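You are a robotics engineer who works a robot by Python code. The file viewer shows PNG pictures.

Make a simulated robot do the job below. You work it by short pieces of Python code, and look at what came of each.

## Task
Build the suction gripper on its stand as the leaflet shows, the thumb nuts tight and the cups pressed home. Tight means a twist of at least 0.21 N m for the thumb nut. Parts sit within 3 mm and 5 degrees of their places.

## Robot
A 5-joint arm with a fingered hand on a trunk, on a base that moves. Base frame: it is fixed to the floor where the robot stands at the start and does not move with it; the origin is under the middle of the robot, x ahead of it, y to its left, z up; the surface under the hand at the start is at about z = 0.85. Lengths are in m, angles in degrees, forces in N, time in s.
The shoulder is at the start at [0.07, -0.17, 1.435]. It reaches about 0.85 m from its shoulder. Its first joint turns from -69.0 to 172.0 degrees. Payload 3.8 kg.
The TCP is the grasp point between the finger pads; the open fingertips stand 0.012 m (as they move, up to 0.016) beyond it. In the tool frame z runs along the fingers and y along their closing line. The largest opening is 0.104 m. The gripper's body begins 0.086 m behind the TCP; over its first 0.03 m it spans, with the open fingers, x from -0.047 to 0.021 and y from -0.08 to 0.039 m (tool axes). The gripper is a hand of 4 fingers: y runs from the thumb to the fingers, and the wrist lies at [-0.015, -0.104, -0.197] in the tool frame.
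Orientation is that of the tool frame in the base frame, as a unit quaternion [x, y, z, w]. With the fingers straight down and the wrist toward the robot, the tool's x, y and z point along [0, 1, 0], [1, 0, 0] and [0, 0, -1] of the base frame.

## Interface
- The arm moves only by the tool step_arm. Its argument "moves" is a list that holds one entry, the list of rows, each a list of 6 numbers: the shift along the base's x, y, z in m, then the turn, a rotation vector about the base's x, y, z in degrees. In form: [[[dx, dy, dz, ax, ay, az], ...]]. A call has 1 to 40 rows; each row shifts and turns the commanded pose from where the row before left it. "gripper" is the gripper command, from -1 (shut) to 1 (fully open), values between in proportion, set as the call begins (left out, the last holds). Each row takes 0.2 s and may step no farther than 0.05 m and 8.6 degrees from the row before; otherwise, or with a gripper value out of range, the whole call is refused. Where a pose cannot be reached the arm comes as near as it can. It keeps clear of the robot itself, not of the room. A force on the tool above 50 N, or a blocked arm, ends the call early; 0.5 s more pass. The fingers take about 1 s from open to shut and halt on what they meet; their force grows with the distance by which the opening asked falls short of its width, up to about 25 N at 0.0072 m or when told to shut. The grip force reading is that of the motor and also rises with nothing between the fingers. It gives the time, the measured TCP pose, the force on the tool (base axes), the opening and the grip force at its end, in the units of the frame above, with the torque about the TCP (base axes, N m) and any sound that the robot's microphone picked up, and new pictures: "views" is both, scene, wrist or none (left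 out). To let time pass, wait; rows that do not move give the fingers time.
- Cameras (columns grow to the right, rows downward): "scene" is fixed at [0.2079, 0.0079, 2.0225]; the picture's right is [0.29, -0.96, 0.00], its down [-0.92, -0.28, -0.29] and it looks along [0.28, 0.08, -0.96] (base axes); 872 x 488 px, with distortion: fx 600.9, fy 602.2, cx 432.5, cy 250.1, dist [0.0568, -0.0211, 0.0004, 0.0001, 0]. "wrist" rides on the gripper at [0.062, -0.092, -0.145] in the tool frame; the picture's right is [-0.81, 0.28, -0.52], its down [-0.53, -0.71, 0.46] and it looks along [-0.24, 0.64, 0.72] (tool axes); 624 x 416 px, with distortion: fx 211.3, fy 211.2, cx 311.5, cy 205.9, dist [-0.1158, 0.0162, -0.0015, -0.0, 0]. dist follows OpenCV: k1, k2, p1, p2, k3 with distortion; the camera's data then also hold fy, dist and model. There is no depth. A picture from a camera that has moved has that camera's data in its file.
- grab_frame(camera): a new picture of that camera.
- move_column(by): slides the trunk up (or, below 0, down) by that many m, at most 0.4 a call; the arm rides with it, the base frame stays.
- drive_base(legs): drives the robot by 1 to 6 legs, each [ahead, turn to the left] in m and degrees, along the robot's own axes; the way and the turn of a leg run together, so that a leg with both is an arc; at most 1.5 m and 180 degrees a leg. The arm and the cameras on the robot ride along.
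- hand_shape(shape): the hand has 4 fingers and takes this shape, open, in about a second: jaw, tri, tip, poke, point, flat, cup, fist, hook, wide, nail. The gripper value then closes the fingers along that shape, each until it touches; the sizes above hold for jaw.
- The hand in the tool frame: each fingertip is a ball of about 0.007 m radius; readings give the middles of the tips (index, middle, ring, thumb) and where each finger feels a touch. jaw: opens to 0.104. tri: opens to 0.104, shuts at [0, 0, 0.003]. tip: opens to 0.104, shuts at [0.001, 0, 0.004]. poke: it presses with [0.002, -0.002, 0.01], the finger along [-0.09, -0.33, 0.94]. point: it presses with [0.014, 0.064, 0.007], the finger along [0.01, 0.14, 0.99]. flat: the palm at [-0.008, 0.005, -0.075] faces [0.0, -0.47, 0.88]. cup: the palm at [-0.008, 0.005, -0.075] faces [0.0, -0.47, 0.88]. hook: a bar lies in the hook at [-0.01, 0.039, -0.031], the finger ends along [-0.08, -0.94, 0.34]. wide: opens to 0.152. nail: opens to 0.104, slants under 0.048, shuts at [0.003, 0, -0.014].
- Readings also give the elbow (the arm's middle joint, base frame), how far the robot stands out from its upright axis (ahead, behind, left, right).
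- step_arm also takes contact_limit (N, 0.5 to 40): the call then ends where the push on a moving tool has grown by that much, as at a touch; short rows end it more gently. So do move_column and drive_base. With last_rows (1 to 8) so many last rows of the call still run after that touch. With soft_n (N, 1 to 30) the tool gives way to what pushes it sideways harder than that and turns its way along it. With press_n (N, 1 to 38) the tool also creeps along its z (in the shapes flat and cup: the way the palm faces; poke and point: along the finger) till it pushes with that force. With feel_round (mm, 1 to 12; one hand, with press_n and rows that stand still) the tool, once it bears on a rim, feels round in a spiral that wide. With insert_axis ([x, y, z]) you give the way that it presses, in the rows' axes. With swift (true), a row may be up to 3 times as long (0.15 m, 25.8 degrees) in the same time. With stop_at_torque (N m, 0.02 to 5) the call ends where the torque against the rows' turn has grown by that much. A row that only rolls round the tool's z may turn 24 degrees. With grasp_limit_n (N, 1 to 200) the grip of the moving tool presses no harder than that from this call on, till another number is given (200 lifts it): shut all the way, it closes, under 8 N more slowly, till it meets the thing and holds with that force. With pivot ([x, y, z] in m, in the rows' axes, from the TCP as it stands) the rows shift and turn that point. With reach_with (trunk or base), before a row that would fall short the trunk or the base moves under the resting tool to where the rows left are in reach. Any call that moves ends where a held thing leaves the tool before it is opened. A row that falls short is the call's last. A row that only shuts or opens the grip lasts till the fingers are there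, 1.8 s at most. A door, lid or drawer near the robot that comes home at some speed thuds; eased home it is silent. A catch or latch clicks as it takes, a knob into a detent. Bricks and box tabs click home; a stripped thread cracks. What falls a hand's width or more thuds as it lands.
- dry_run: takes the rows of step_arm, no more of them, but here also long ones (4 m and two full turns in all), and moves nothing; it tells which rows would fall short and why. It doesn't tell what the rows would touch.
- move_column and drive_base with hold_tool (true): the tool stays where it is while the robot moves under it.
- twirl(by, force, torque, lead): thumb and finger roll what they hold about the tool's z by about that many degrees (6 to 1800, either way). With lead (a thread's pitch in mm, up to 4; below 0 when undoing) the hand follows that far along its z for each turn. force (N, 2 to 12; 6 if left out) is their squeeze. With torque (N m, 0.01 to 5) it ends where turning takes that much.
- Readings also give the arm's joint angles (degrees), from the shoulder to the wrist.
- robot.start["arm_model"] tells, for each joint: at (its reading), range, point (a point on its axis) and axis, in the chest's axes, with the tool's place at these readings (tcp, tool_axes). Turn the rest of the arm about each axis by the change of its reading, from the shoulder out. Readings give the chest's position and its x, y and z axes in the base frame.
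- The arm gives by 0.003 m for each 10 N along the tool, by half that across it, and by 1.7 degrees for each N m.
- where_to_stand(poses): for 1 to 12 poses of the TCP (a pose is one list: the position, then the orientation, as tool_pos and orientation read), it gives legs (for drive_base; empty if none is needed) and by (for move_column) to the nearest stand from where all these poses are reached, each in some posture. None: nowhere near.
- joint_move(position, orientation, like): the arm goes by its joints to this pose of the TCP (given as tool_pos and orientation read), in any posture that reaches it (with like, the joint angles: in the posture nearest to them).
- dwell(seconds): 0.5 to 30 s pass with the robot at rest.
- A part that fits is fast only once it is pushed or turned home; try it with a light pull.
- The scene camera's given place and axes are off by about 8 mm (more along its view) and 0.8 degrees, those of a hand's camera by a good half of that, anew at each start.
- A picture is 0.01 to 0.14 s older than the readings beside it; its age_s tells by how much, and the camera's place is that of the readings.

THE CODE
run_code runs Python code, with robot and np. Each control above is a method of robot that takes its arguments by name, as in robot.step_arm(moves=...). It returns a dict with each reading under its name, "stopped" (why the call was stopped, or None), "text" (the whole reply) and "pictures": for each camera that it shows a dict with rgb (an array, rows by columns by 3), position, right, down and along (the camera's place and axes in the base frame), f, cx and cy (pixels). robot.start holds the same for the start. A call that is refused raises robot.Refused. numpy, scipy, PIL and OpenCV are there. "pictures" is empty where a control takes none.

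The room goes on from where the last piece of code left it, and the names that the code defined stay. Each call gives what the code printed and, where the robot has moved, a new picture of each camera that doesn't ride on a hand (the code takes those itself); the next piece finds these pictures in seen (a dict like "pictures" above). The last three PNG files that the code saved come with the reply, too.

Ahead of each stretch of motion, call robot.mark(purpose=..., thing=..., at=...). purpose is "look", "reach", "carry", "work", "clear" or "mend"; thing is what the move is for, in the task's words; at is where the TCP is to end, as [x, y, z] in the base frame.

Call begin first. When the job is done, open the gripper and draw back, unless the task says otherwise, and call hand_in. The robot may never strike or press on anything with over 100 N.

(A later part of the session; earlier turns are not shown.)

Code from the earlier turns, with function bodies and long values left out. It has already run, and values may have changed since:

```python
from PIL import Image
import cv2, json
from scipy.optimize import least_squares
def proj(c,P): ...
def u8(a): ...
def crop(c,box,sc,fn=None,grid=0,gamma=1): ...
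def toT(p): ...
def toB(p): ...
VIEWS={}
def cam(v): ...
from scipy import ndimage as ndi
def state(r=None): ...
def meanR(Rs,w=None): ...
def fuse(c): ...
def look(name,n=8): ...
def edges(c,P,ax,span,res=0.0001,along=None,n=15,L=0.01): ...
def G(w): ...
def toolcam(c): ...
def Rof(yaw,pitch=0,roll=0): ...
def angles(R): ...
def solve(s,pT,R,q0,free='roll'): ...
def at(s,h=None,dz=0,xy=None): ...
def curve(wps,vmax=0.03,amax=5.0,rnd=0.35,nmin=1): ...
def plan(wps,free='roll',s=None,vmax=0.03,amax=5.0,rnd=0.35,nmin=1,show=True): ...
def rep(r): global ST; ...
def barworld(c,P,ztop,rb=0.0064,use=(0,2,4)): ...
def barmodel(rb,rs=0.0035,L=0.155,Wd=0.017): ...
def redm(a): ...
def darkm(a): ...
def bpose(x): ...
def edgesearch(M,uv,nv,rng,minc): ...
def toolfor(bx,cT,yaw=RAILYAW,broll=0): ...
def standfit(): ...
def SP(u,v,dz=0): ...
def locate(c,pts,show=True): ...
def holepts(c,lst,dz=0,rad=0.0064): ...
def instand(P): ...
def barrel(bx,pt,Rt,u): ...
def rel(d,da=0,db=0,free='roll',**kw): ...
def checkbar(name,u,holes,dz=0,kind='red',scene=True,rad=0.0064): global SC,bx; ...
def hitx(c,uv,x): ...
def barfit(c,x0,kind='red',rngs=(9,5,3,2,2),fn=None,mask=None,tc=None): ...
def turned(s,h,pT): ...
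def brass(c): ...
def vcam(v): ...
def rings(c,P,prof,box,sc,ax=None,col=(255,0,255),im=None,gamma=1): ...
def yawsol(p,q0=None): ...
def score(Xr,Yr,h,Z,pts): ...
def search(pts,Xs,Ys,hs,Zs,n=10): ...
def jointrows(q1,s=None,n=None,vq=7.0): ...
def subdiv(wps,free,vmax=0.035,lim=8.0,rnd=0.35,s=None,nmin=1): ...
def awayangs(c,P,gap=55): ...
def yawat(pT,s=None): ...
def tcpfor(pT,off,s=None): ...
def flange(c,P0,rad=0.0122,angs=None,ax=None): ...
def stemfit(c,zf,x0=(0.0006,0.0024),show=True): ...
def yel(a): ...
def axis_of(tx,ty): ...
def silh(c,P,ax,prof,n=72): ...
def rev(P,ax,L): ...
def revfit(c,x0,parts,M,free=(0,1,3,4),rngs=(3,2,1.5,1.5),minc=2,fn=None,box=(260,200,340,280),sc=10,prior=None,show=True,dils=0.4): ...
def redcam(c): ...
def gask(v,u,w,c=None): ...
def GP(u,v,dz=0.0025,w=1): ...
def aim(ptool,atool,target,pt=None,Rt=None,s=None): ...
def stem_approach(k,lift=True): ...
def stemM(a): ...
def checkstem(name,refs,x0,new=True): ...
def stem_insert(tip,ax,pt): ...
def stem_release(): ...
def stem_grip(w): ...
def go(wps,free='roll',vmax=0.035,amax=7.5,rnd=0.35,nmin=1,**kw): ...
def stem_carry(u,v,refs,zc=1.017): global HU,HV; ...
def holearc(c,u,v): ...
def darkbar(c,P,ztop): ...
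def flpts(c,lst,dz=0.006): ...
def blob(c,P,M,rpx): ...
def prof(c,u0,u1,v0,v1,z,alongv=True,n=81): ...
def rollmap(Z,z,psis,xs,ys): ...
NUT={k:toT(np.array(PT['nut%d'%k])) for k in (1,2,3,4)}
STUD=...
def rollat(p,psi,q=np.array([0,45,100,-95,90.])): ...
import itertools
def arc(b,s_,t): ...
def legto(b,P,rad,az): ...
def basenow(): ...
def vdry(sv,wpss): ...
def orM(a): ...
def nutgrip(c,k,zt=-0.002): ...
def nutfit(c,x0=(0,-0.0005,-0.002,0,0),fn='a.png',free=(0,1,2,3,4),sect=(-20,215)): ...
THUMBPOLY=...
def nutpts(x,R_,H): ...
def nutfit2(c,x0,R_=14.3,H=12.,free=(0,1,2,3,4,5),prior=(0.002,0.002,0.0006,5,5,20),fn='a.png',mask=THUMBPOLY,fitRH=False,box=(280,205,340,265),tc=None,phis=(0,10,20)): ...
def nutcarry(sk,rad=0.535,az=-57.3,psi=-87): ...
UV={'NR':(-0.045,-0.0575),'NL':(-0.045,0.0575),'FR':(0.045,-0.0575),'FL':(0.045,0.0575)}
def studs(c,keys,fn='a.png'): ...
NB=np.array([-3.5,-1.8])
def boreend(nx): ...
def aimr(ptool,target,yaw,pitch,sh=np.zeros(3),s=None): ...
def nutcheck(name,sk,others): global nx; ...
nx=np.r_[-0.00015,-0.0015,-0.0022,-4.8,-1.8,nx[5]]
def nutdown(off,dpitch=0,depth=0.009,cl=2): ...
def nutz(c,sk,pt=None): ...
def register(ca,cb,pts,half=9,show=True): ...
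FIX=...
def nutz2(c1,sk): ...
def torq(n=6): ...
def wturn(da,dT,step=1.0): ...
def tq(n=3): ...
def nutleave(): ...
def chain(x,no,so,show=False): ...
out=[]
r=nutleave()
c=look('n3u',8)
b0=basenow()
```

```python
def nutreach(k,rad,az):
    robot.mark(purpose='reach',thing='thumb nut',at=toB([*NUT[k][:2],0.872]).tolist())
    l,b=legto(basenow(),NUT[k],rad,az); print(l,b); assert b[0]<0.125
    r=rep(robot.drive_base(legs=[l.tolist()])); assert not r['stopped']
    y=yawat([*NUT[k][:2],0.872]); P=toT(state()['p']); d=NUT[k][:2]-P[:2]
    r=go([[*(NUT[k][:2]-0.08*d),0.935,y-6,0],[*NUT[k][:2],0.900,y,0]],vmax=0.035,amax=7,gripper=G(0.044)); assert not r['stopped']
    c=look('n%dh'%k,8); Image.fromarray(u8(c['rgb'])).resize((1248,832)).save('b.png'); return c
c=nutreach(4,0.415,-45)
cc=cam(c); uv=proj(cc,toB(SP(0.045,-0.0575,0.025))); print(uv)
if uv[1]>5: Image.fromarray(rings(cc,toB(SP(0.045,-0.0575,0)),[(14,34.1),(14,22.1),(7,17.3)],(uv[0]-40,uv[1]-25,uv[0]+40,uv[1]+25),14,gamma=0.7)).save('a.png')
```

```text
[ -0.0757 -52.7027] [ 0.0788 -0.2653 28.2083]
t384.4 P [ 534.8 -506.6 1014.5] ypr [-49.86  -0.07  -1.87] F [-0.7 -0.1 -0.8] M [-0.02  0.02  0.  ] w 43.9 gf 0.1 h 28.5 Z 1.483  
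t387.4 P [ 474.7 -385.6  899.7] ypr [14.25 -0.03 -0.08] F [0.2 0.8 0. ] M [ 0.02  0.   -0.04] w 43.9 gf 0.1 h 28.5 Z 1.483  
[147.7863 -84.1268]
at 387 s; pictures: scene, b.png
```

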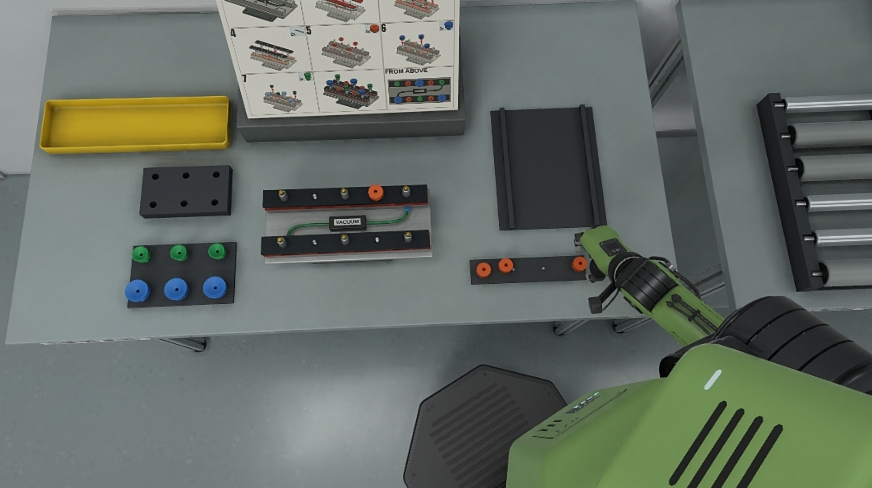

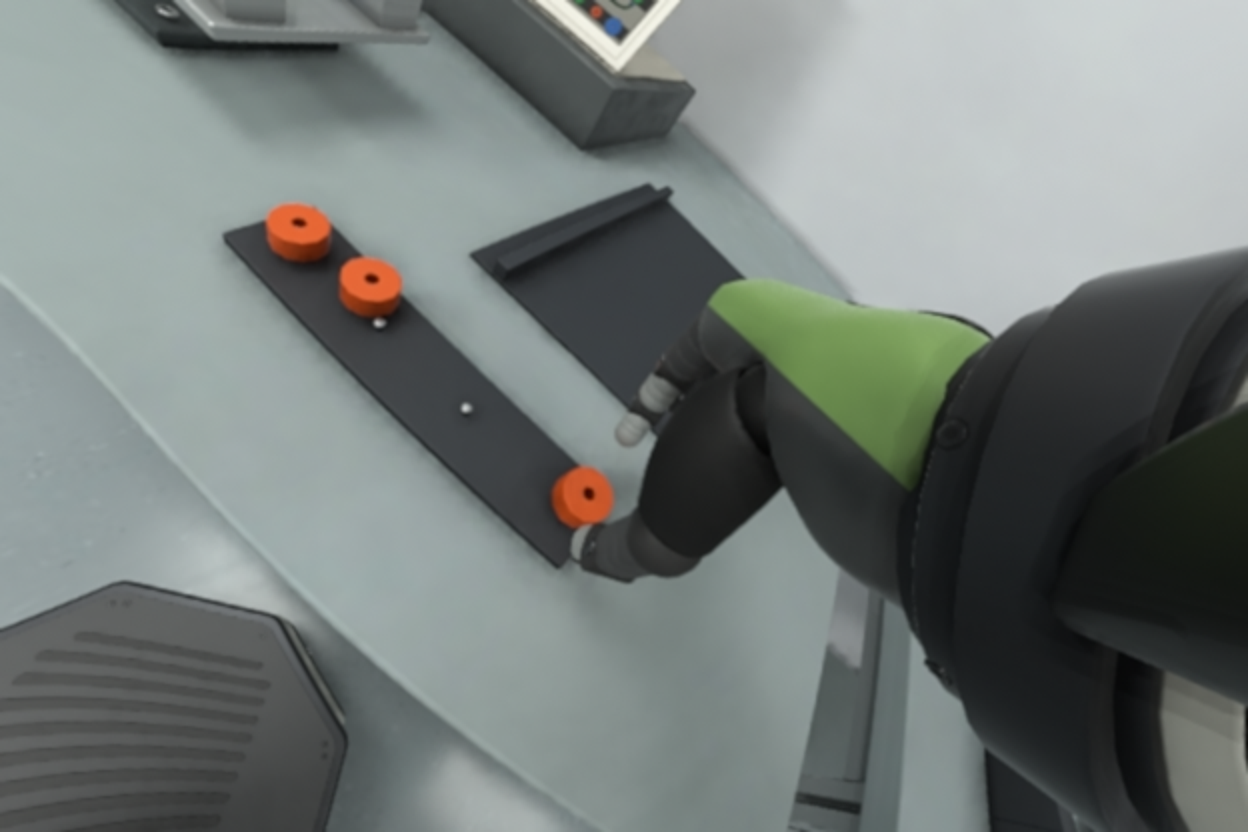

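```python
def boreend(nx): return nx[:3]+axis_of(*(0.5*(nx[3:5]-NB)))*0.016
NB=np.array([-2.8,-1.5])
def nutcarry(sk,rad=0.53,az=-57.5,psi=-80):
    robot.mark(purpose='carry',thing='thumb nut',at=toB(STUD[sk]+[0,0,0.004]).tolist())
    s=state(); P0=toT(s['p']); y0=angles(s['R'])[0]; b=basenow()
    pre=np.r_[b[:2]+rad*np.array([np.cos(np.radians(b[2]+az)),np.sin(np.radians(b[2]+az))]),1.012]
    r=go([[P0[0],P0[1],P0[2]+0.025,y0,0],[P0[0]+0.1*(pre[0]-P0[0]),P0[1]+0.1*(pre[1]-P0[1]),0.93,y0-8,0],[*pre,b[2]+psi,0]],vmax=0.028,amax=6); assert not r['stopped'] and r['gripper_width']>0.019
    l,e=legto(basenow(),STUD[sk],rad,az); print(l,e); assert e[0]<0.135
    r=rep(robot.drive_base(legs=[l.tolist()])); assert not r['stopped'] and r['gripper_width']>0.019
    return r
def nuthover(name,sk,psi=-80):
    global nx
    c=look(name+'d',8); nx=nutfit2(c,[0,-0.0015,-0.0022,-3,-1.5,0],R_=14.2,H=11.8,fn=None)
    c1,pt,Rt=register(VIEWS['n3d'],c,FIXOK(c)); sh=toT(pt-c['tp'])*0.5
    w=aimr(boreend(nx),SP(*UV[sk],0.030),basenow()[2]+psi,0,sh); r=go([w],vmax=0.012); assert not r['stopped']
def FIXOK(c): return []
r=nutgrip(c,4)
c=look('n4g',8); nx=nutfit2(c,[0,-0.0015,-0.0022,-3,-1.5,0],R_=14.2,H=11.8,fn='b.png')
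assert r['gripper_width']>0.021 and abs(nx[0])<0.0025
r=nutcarry('NR')
c=look('n4d',8); nx=nutfit2(c,[0,-0.0015,-0.0022,-3,-1.5,0],R_=14.2,H=11.8,fn='b.png'); sp=studs(c,['NR','NL','FL'])
Image.fromarray(u8(c['rgb'])).resize((1248,832)).save('c.png')
```

```text
to go [  2.1   1.2 -27.7] 5.7 0.08
t389.0 P [ 476.1 -385.7  873. ] ypr [14.22  0.04  0.05] F [-0.6  0.3  0.5] M [ 0.03  0.01 -0.02] w 43.9 gf 0.0 h 28.5 Z 1.484  
t390.7 P [ 476.5 -385.5  873.1] ypr [14.26  0.02  0.  ] F [-0.9 -0.3 -0.1] M [0.   0.03 0.  ] w 20.6 gf 5.8 h 28.5 Z 1.484  {'mean force': [-0.13, -0.01, 0.1], 'touch': [[0.5, 13.1, 3.9], None, None, [-0.5, -12.8, 2.8]]}
[[-0.0001, 0.0169, 0.0033], [-0.0086, -0.0032, -0.0529], [-0.0251, -0.0068, -0.0612], [-0.0002, -0.019, 0.0026]]
nut top [ 0.02 -1.   -2.36] tilt [ 1.5 -1.4] phi 19 R 14.20 H 11.80 dil -0.21 n 40 med 0.10 hole 0.06 bore end [ 0.55 -1.49 17.63]
Traceback (most recent call last):
  File "code144", line 19, in <module>
    assert r['gripper_width']>0.021 and abs(nx[0])<0.0025
           ^^^^^^^^^^^^^^^^^^^^^^^^^^^^^^^^^^^^^^^^^^^^^^
AssertionError
at 391 s; pictures: scene, b.png
```

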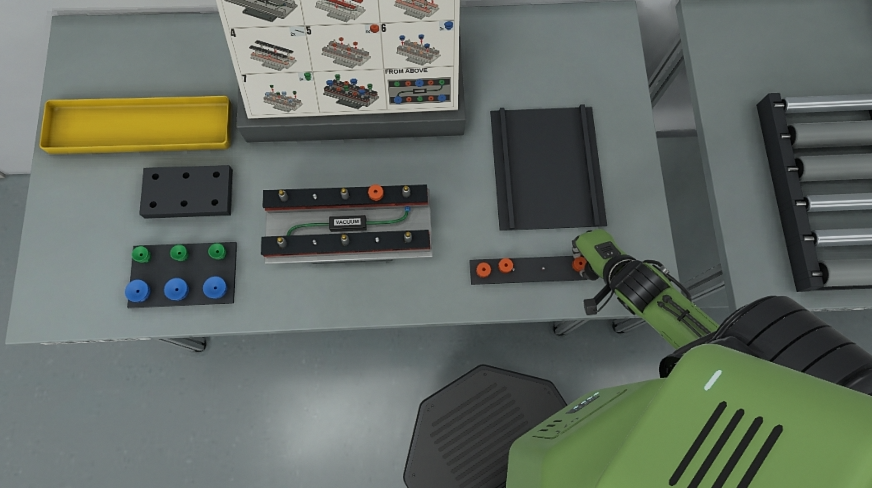

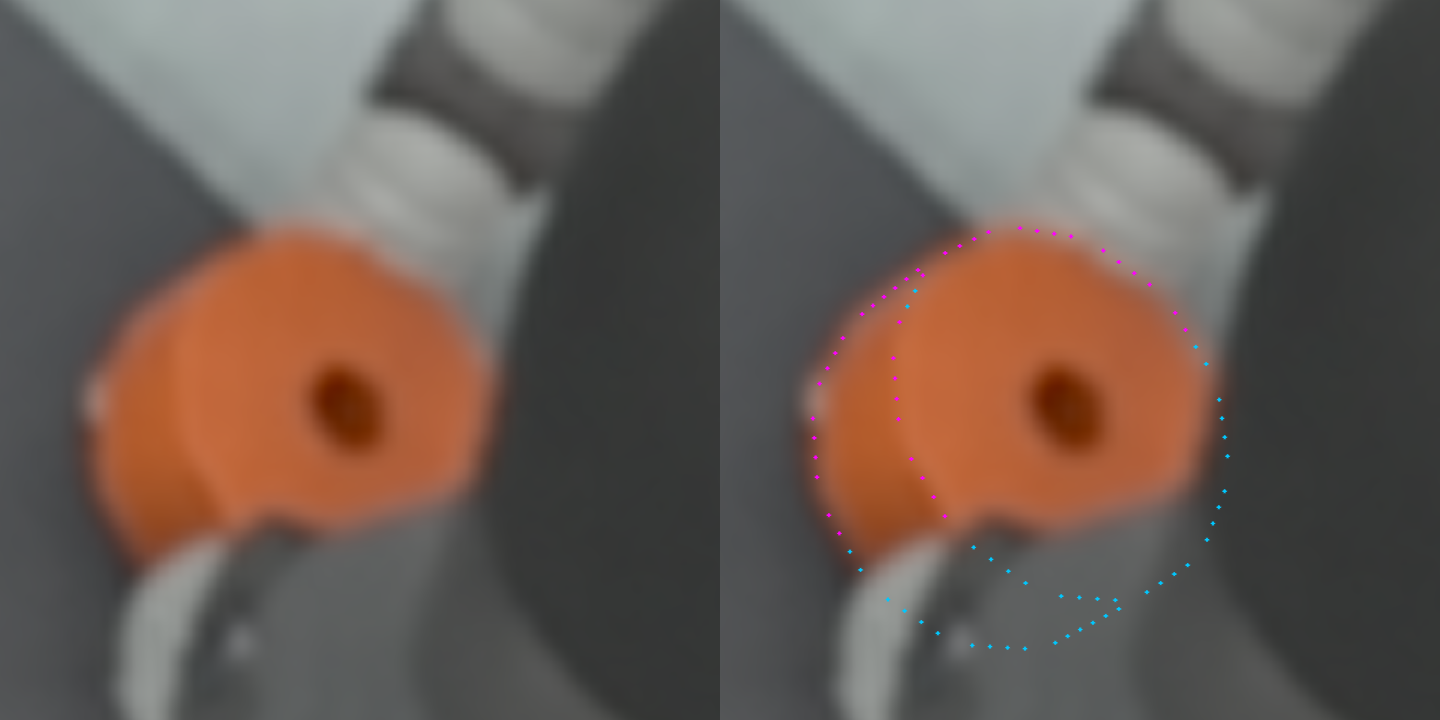

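```python
r=nutcarry('NR')
c=look('n4d',8); nx=nutfit2(c,[0,-0.0015,-0.0022,-1,-1.5,0],R_=14.2,H=11.8,fn='b.png'); sp=studs(c,['NR','NL','FL'])
Image.fromarray(u8(c['rgb'])).resize((1248,832)).save('c.png')
```

```text
t394.9 P [ 542.1 -522.8 1010.9] ypr [-51.71  -0.03  -3.31] F [-0.3  0.   0.1] M [-0.03  0.02 -0.05] w 20.0 gf 5.7 h 28.5 Z 1.483  {'touch': [[0.4, 12.2, 4.0], None, None, [0.1, -13.2, 2.4]]}
[-0.0133 61.4478] [ 0.0726 -0.2765 89.9431]
t398.2 P [ 518.5   10.5 1010.9] ypr [ 9.88  0.   -3.31] F [ 0.5  0.5 -0.2] M [-0.   -0.01  0.04] w 20.9 gf 5.6 h 90.2 Z 1.484  {'touch': [[0.4, 13.1, 4.3], None, None, [0.7, -12.8, 2.9]]}
nut top [-0.1  -0.7  -2.45] tilt [0.7 0.3] phi 18 R 14.20 H 11.80 dil -0.24 n 35 med 0.09 hole 0.09 bore end [ 0.15 -0.59 17.55]
stud NR [ 0.44 -0.56 -0.  ]
stud NL [ 0.29  0.39 -0.  ]
stud FL [ 0.09  0.32 -0.  ]
at 398 s; pictures: scene, b.png, a.png, c.png
```

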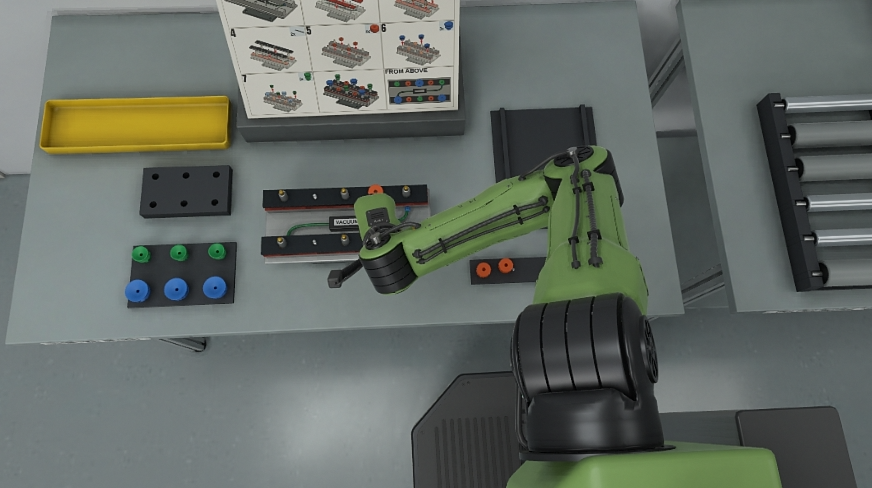

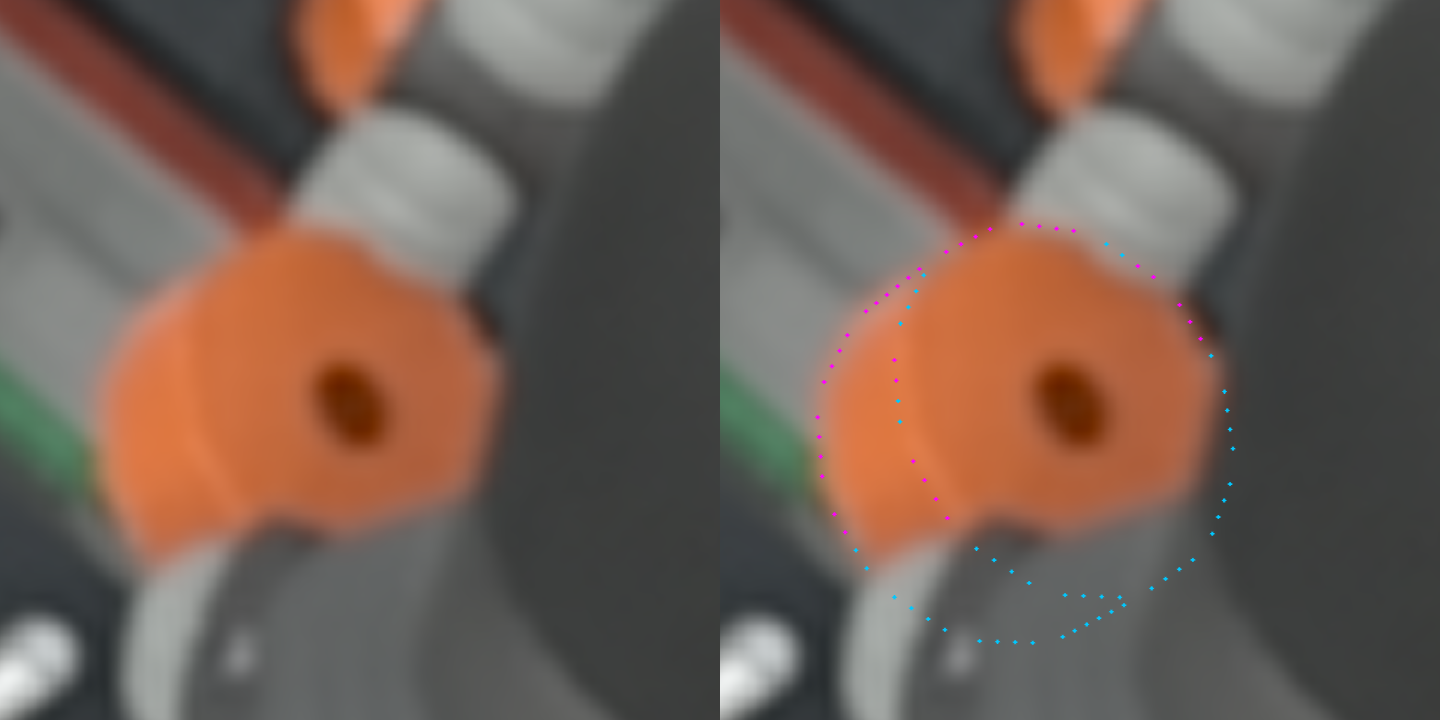

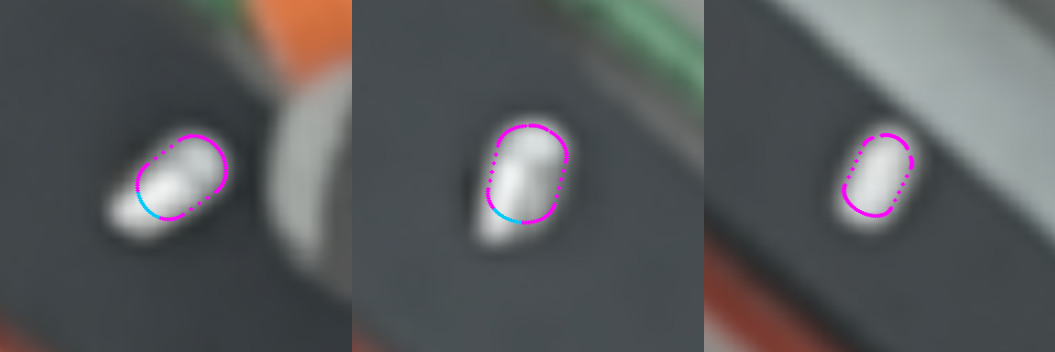

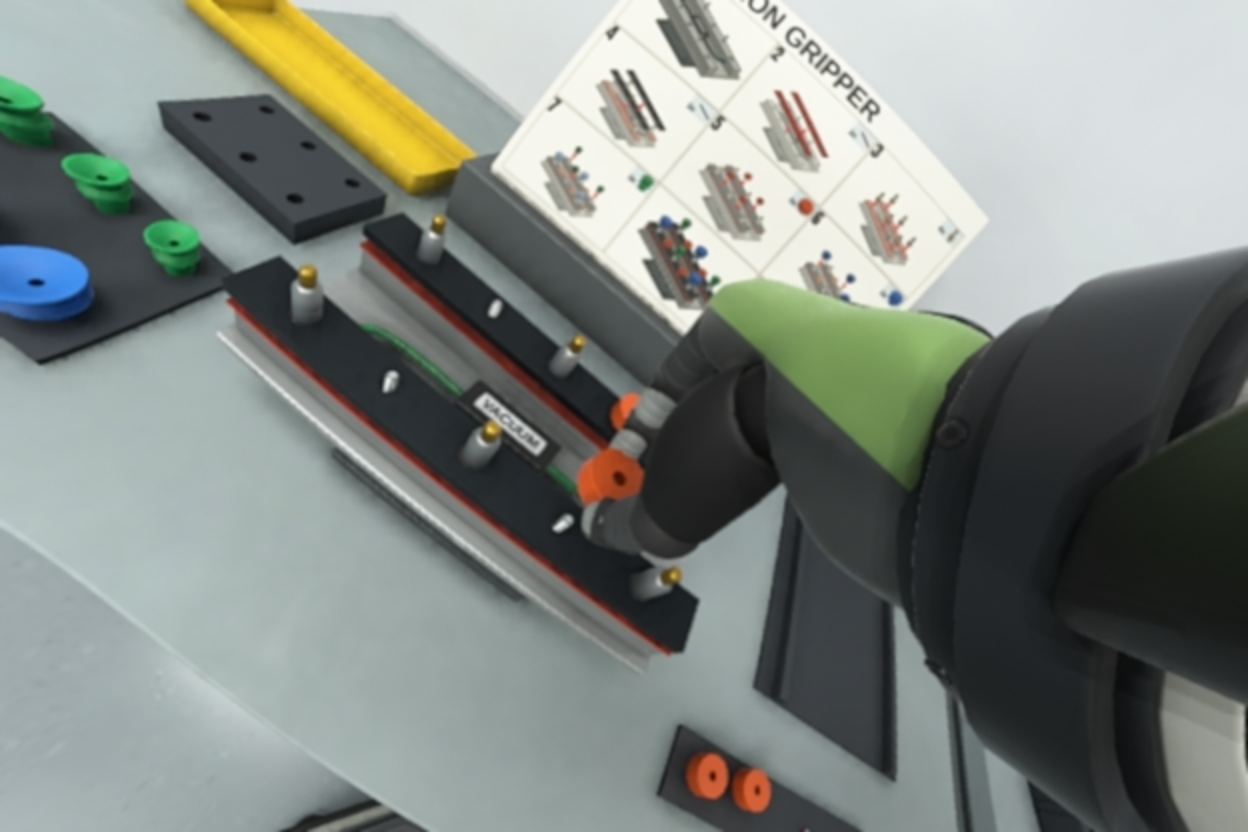

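```python
def nutfit3(c,x0,R_=14.2,H=11.8,fn='b.png',mask=THUMBPOLY,box=(280,205,340,265),phis=(0,10,20),prior=(0.002,0.002,0.0005,8,5,20),tag=''):
    tc=toolcam(c); rgb=c['rgb'].astype(float); Mo=orM(rgb); Mr=rgb[...,0]+rgb[...,1]; mk=np.zeros(Mo.shape,np.uint8)
    if mask is not None: cv2.fillPoly(mk,[mask],1)
    best=None; x0=np.array(x0,float); prior=np.array(prior)
    def model(x,sel):
        T,B,ax=nutpts(x,R_,H); e1=np.cross([0,1.,0],ax); e1/=np.linalg.norm(e1); e2=np.cross(ax,e1); out=[]
        for kind,i,t in sel:
            out.append((T[i]+(T[i+1]-T[i])*t) if kind<2 else (B[i]+(B[i+1]-B[i])*t) if kind==2 else T[i]+(B[i]-T[i])*t if kind==3 else x[:3]+0.003*(np.cos(t)*e1+np.sin(t)*e2))
        return np.array(out)
    for ph in phis:
        x=x0.copy(); x[5]+=ph; dil=[0,0]
        for rng in (3,2,1.5,1.5):
            T,B,ax=nutpts(x,R_,H); fr=[((T[i]+T[i+1])/2-x[:3])@(tc['position']-T[i])>0 for i in range(12)]; sel=[]
            for i in range(12):
                for t in (0.2,0.4,0.6,0.8):
                    sel.append((1 if fr[i] else 0,i,t))
                    if fr[i]: sel.append((2,i,t))
                if fr[i]!=fr[i-1]:
                    for t in np.linspace(0.15,0.85,6): sel.append((3,i,t))
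            for t in np.linspace(0,2*np.pi,24,endpoint=False): sel.append((4,0,t))
            uv=proj(tc,model(x,sel)); d=proj(tc,model(x,[(k,i,t+0.01) for k,i,t in sel]))-uv; nv=np.c_[d[:,1],-d[:,0]]; nv/=np.linalg.norm(nv,axis=1,keepdims=True)
            kd=np.array([k for k,_,_ in sel]); ctr=np.where((kd==2)[:,None],proj(tc,x[:3]+ax*H*1e-3),proj(tc,x[:3])); nv*=np.sign(((uv-ctr)*nv).sum(1))[:,None]
            o1,k1=edgesearch(Mo,uv,nv,rng,6); oa,ka=edgesearch(Mr,uv,nv,min(rng,2.5),4); ob,kb=edgesearch(-Mr,uv,nv,min(rng,2.5),4)
            pol=np.array([ndi.map_coordinates(Mr,[(uv+sg*2*nv)[:,1],(uv+sg*2*nv)[:,0]],order=1) for sg in(-1,1)]); pa=pol[0]>pol[1]
            o2=np.where(pa,oa,ob); k2=np.where(pa,ka,kb)&(np.abs(pol[0]-pol[1])>10); o4,k4=edgesearch(-rgb[...,0],uv,nv,min(rng,2),5)
            off=np.where(kd==1,o2,np.where(kd==4,o4,o1)); ok=np.where(kd==1,k2,np.where(kd==4,k4,k1))
            ii=uv.round().astype(int); ok&=mk[ii[:,1],ii[:,0]]==0; ok&=~((np.abs(uv[:,0]-313.5)<4.5)&(uv[:,1]<231)); tg=uv+nv*off[:,None]
            def f(y): return np.r_[(((proj(tc,model(y[:6],sel))-tg)*nv).sum(1)+y[6]*np.isin(kd,(0,2,3))+y[7]*(kd==4))[ok],(y[6]+0.2)*2,y[7]*0.5,(y[:6]-x0)/prior*0.15]
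            s=least_squares(f,np.r_[x,dil],x_scale=[1e-3,1e-3,1e-3,1,1,3,0.5,0.5],loss='cauchy',f_scale=0.3); x=s.x[:6].copy(); dil=s.x[6:]
        sc_=s.cost/ok.sum()
        if best is None or sc_<best[0]: best=(sc_,x.copy(),dil,ok,proj(tc,model(x,sel)),np.median(np.abs(s.fun)))
    _,x,dil,ok,uv,med=best
    print(tag,'nut top',(x[:3]*1e3).round(2),'tilt',x[3:5].round(1),'phi %.0f'%x[5],'dil',np.round(dil,2),'n %d med %.2f'%(ok.sum(),med))
    if fn:
        im=crop(c,box,12,gamma=0.7)
        for (u,v),o in zip(uv,ok): cv2.circle(im,(int((u-box[0])*192),int((v-box[1])*192)),24,(255,0,255) if o else (0,200,255),-1,cv2.LINE_AA,4)
        Image.fromarray(np.hstack([crop(c,box,12,gamma=0.7),im])).save(fn)
    return x
for k,z in (('n3g',-2),('n3d',-2),('n3e',-2),('n3f',-2),('n3j',-1),('n3k',-0.4),('n3m',-1),('n3o',-1),('n4g',-2),('n4d',-2)):
    x=nutfit3(VIEWS[k],[0,-0.0015,z*1e-3,0,0,0],tag=k,fn='b.png' if k=='n4d' else None)
```

```text
n3g nut top [-0.53 -1.72 -2.53] tilt [-4.  -0.7] phi 1 dil [-0.18 -0.01] n 58 med 0.05
n3d nut top [-0.39 -1.63 -2.15] tilt [-5.6 -0.6] phi 2 dil [-0.29 -0.02] n 50 med 0.04
n3e nut top [-0.15 -2.06 -2.67] tilt [-4.2 -2. ] phi 34 dil [-0.22  0.03] n 56 med 0.08
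n3f nut top [-0.21 -2.37 -2.76] tilt [-1.1 -2.4] phi 5 dil [-0.22  0.04] n 59 med 0.07
n3j nut top [ 0.75 -1.48 -1.33] tilt [-0.5 -0. ] phi 4 dil [-0.24  0.  ] n 59 med 0.10
n3k nut top [ 0.93 -1.93 -1.26] tilt [-1.3 -0.4] phi 9 dil [-0.22  0.07] n 59 med 0.06
n3m nut top [-0.28 -2.26 -1.79] tilt [-1.9 -1.9] phi 18 dil [-0.21  0.05] n 59 med 0.08
n3o nut top [ 1.03 -1.46 -1.27] tilt [-2.2 -2.7] phi 11 dil [-0.09  0.01] n 59 med 0.10
n4g nut top [ 0.01 -1.08 -2.52] tilt [ 1.8 -0.6] phi 19 dil [-0.2   0.02] n 58 med 0.07
n4d nut top [-0.87  0.45 -0.99] tilt [ 5.1 -4.3] phi 17 dil [-0.14  0.13] n 59 med 0.11
at 398 s; pictures: b.png
```

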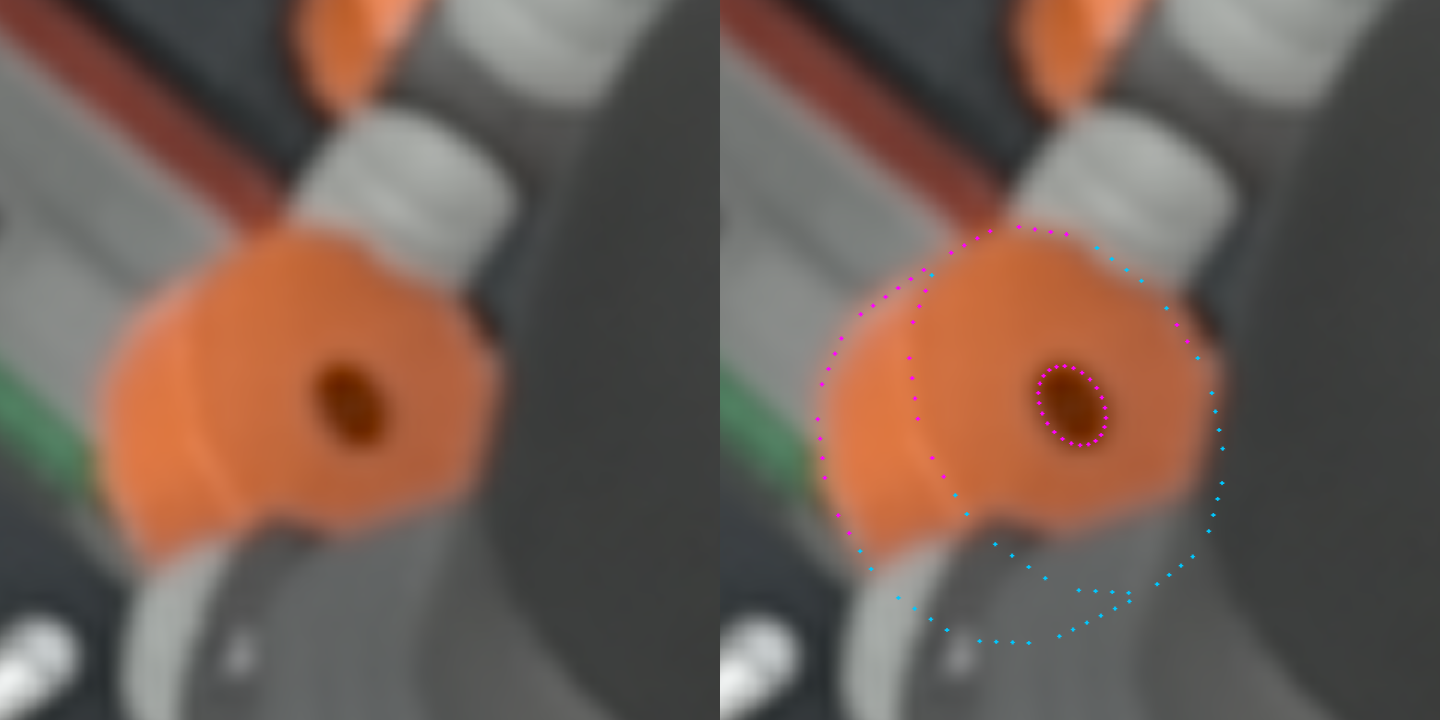

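```python
NB=np.array([-1.0,-1.2])
def boreend(nx): return nx[:3]+axis_of(*(nx[3:5]-NB))*0.016
def nutcheck(name,sk,ref,others):
    global nx
    c=look(name,8); nx=nutfit3(c,np.r_[0,-0.001,-0.002,nx[3]*0.7,-1.2,nx[5]],phis=(0,10,-10)); c1,pt,Rt=locate(c,studs(c,others))
    c2,pt2,Rt2=register(VIEWS[ref],c,[P for P in FIX if visible(c,P) and visible(VIEWS[ref],P)],show=False); print('  registered shift',(toT(pt2-c['tp'])*1e3).round(2))
    pt=(pt+pt2)/2; be=boreend(nx); off=(instand(pt+Rt@be)-[*UV[sk],0.026]); print('bore end rel. stud top',(off*1e3).round(2),'lean',np.degrees(toT(Rt@axis_of(*(nx[3:5]-NB)))[:2]).round(1))
    return c,be,pt,off
HANDP=np.array([(280,215),(300,195),(345,130),(624,100),(624,416),(440,416),(380,290),(330,295),(280,280)],np.int32)
def visible(c,P): return cv2.pointPolygonTest(HANDP,tuple(float(t) for t in proj(cam(c),toB(P))),True)<-8
nx=np.array([-0.0005,-0.0003,-0.0018,4.0,-2.5,18])
w=aimr(boreend(nx),SP(*UV['NR'],0.0305),basenow()[2]-80,-4.5); print(np.round(w,4))
r=go([w],vmax=0.012); assert not r['stopped']
c,be,pt,off=nutcheck('n4e','NR','n4d',['NL','FL'])
```

```text
[ 0.5204  0.0081  0.9764 10.1943 -4.5   ]
t400.2 P [520.8   8.4 976.1] ypr [10.08 -4.38 -0.35] F [ 0.5  0.2 -0.9] M [0.01 0.01 0.01] w 20.9 gf 6.2 h 90.2 Z 1.483  {'touch': [[0.7, 13.7, 3.9], None, None, [0.2, -12.9, 3.1]]}
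 nut top [-0.14 -0.79 -2.66] tilt [ 3.5 -1.7] phi 17 dil [-0.2   0.04] n 52 med 0.06
stud NL [ 0.76  0.2  -0.  ]
stud FL [-0.53 -0.29 -0.  ]
locate: shift [-1.36 -0.54  1.17] rot [-0.   -0.03  0.02] res px [-0.02  0.17  0.03 -0.33]
  registered shift [0.04 0.74 0.13]
bore end rel. stud top [-0.84  0.51  6.02] lean [-0.1  0.1]
at 400 s; pictures: scene, b.png, a.png
```

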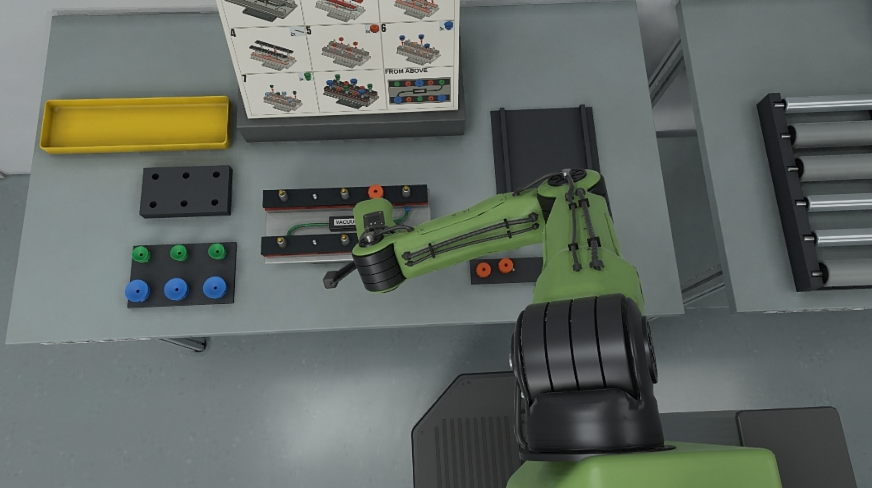

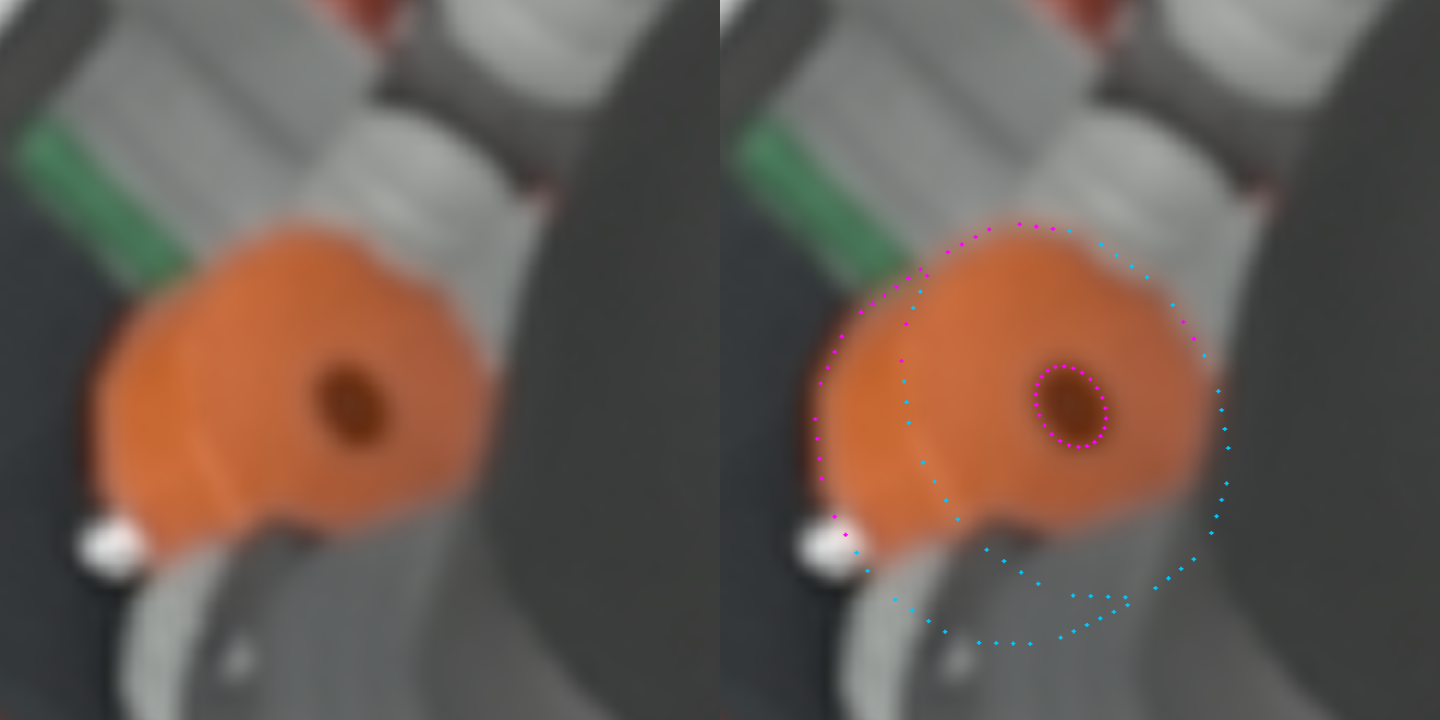

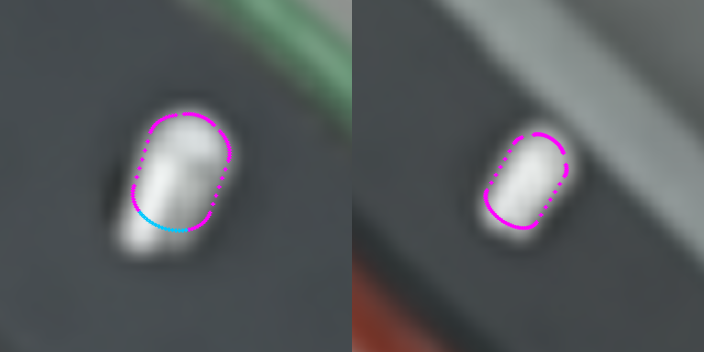

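```python
r=nutdown(np.array([-0.0005,0.0006,0]),0,depth=0.0115,cl=2.5)
c,be,pt,off=nutcheck('n4f','NR','n4d',['NL','FL']); c1,pt,Rt=register(VIEWS['n4d'],c,[P for P in FIX if visible(c,P) and visible(VIEWS['n4d'],P)],show=False); nutz2(c1,'NR')
```

```text
t402.5 P [521.1   8.4 968.3] ypr [10.11 -4.47  0.17] F [-0.6 -0.4 -0.4] M [-0.02  0.03  0.04] w 19.9 gf 6.4 h 90.2 Z 1.483 STOP stopped in row 9: the force on the tool changed by as much as was asked; the commanded pose now lies on the row's line, as far along as the tool got {'touch': [[0.0, 11.8, 3.8], None, None, [-0.1, -12.7, 3.0]], 'stopped in row 9': "the force on the tool changed by as much as was asked; the commanded pose now lies on the row's line, as far along as the tool got"}
 nut top [ 0.24 -2.01 -3.  ] tilt [ 3.7 -1.3] phi 19 dil [-0.21 -0.  ] n 57 med 0.09
stud NL [ 1.11  0.71 -0.  ]
stud FL [ 0.14  0.41 -0.  ]
locate: shift [-1.56 -0.97  0.87] rot [-0.01 -0.02  0.01] res px [-0.03  0.14  0.05 -0.19]
  registered shift [-0.25  0.46 -0.14]
bore end rel. stud top [-1.95  0.5  -1.98] lean [-0.3  0.2]
nut top over rail [ 0.2   0.42 37.78] 0.08
at 403 s; pictures: scene, b.png, a.png
```

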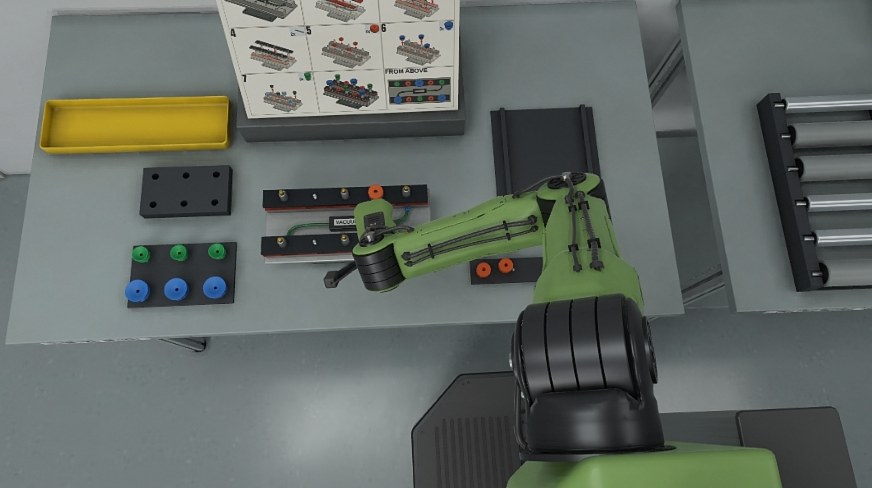

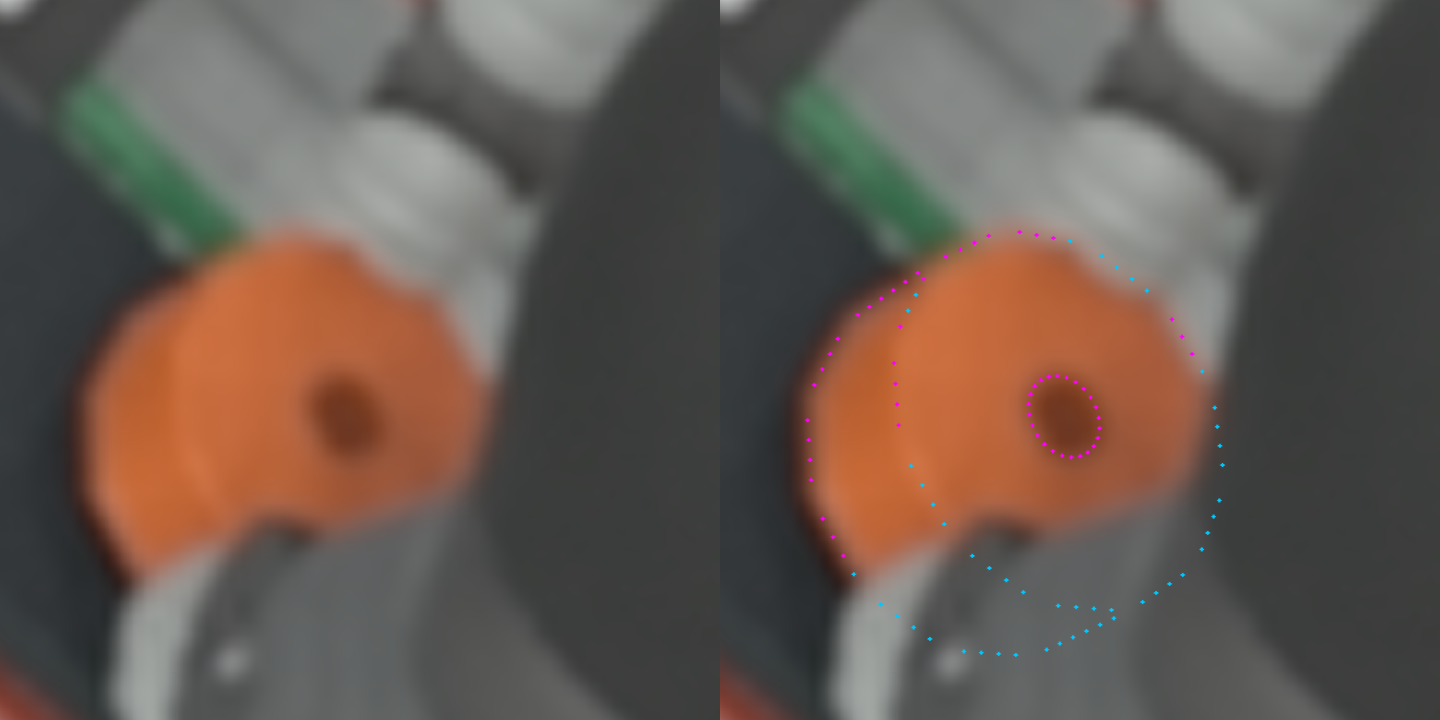

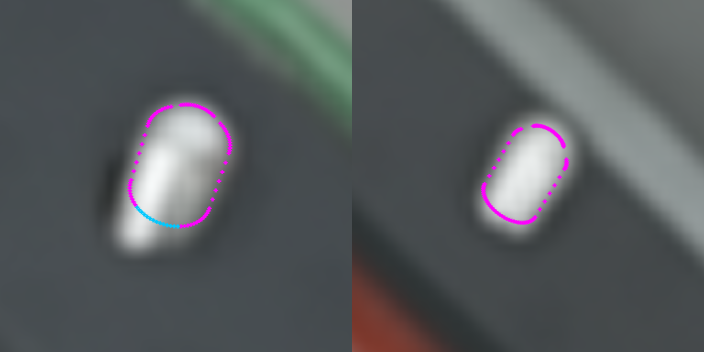

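```python
def reg(ref,c): return register(VIEWS[ref],c,[P for P in FIX if visible(c,P) and visible(VIEWS[ref],P)],show=False)
robot.mark(purpose='work',thing='thumb nut',at=toB(SP(*UV['NR'],0.033)).tolist())
r=rep(robot.twirl(by=150,force=6,torque=0.1,lead=1.25))
c=look('n4j',8); c1,pt,Rt=reg('n4d',c); o=nutz2(c1,'NR'); nx=nutfit3(c,np.r_[0,-0.001,-0.002,3,-1.2,0])
# where the stud's axis lies in the tool
d=toB(SP(*UV['NR'],o[2]*1e-3))+np.array([0,0,0])-pt; print('nut top in tool',(Rt.T@d*1e3).round(2))
```

```text
t413.3 P [521.1   8.6 968. ] ypr [10.1  -4.48  0.2 ] F [ 0.2 -0.7  0.9] M [ 0.03 -0.    0.01] w 23.2 gf 0.0 h 90.2 Z 1.483  {'fingers rolled': 151.0, 'strokes': 5}
nut top over rail [ 0.26  0.55 37.17] 0.06
 nut top [ 0.03 -1.72 -2.12] tilt [ 4.  -0.4] phi 13 dil [-0.17 -0.12] n 57 med 0.06
nut top in tool [-1.11 -1.12 -0.71]
at 413 s; pictures: scene, b.png
```

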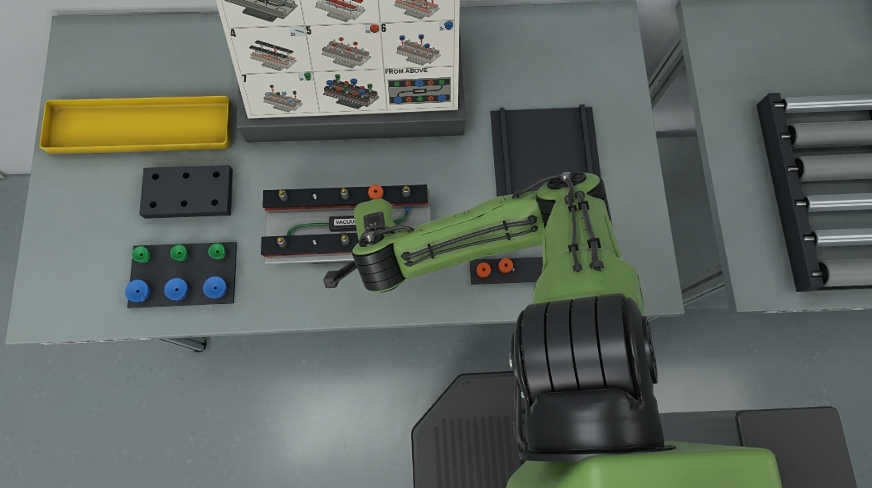

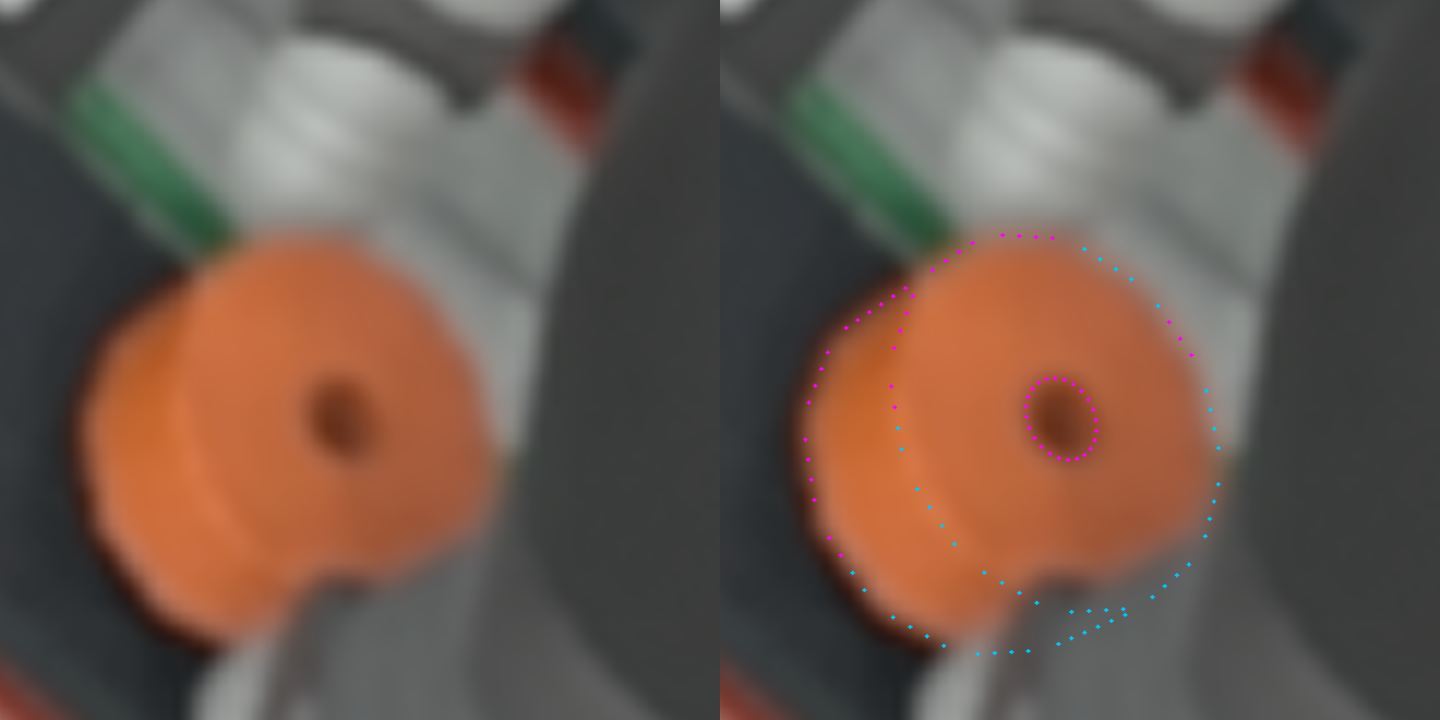

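```python
r=rel([-0.3,0,-0.8],db=4.5,nmin=3)
r=rep(robot.twirl(by=1150,force=9,torque=0.12,lead=1.25))
c=look('n4k',8); c1,pt,Rt=reg('n4d',c); o=nutz2(c1,'NR'); crop(c,(250,190,350,290),9,'c.png',gamma=0.7)
```

```text
t414.4 P [520.9   8.4 966.9] ypr [10.05 -0.18  0.11] F [-0.1  0.  -0.7] M [ 0.04 -0.01 -0.02] w 30.0 gf 0.1 h 90.2 Z 1.483  
t500.8 P [520.5   8.9 960.2] ypr [ 4.45 -0.11  0.67] F [-0.7  0.1  1.3] M [0.   0.01 0.03] w 31.8 gf 0.1 h 90.2 Z 1.483 STOP the twist at the wrist rose to the torque asked for {'mean force': [-0.33, 0.34, -0.29], 'fingers rolled': 942.0, 'strokes': 27}
Traceback (most recent call last):
  File "code135", line 12, in register
    c1,pt,Rt=locate(cb,obs,show=show); return c1,pt,Rt
             ~~~~~~^^^^^^^^^^^^^^^^^^
  File "code43", line 14, in locate
    s=least_squares(f,np.zeros(6),x_scale=1e-3,loss='soft_l1'); c1=adj(c0,s.x)
  File "code43", line 13, in f
    def f(d): return np.r_[(proj(adj(c0,d),P)-UV).ravel()/0.15,d[:3]/0.001,d[3:]/np.radians(0.07)]
                            ~~~~^^^^^^^^^^^^^
  File "code2", line 17, in proj
    return np.stack([c['f']*xd+c['cx'],c['fy']*yd+c['cy']],-1).reshape(sh+(2,))
           ~~~~~~~~~~~~~~~~~~~~~~~~~~~~~~~~~~~~~~~~~~~~~~~~~~~~~~~~~~~^^^^^^^^^
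ValueError: cannot reshape array of size 0 into shape (2,)
at 501 s; pictures: scene
```

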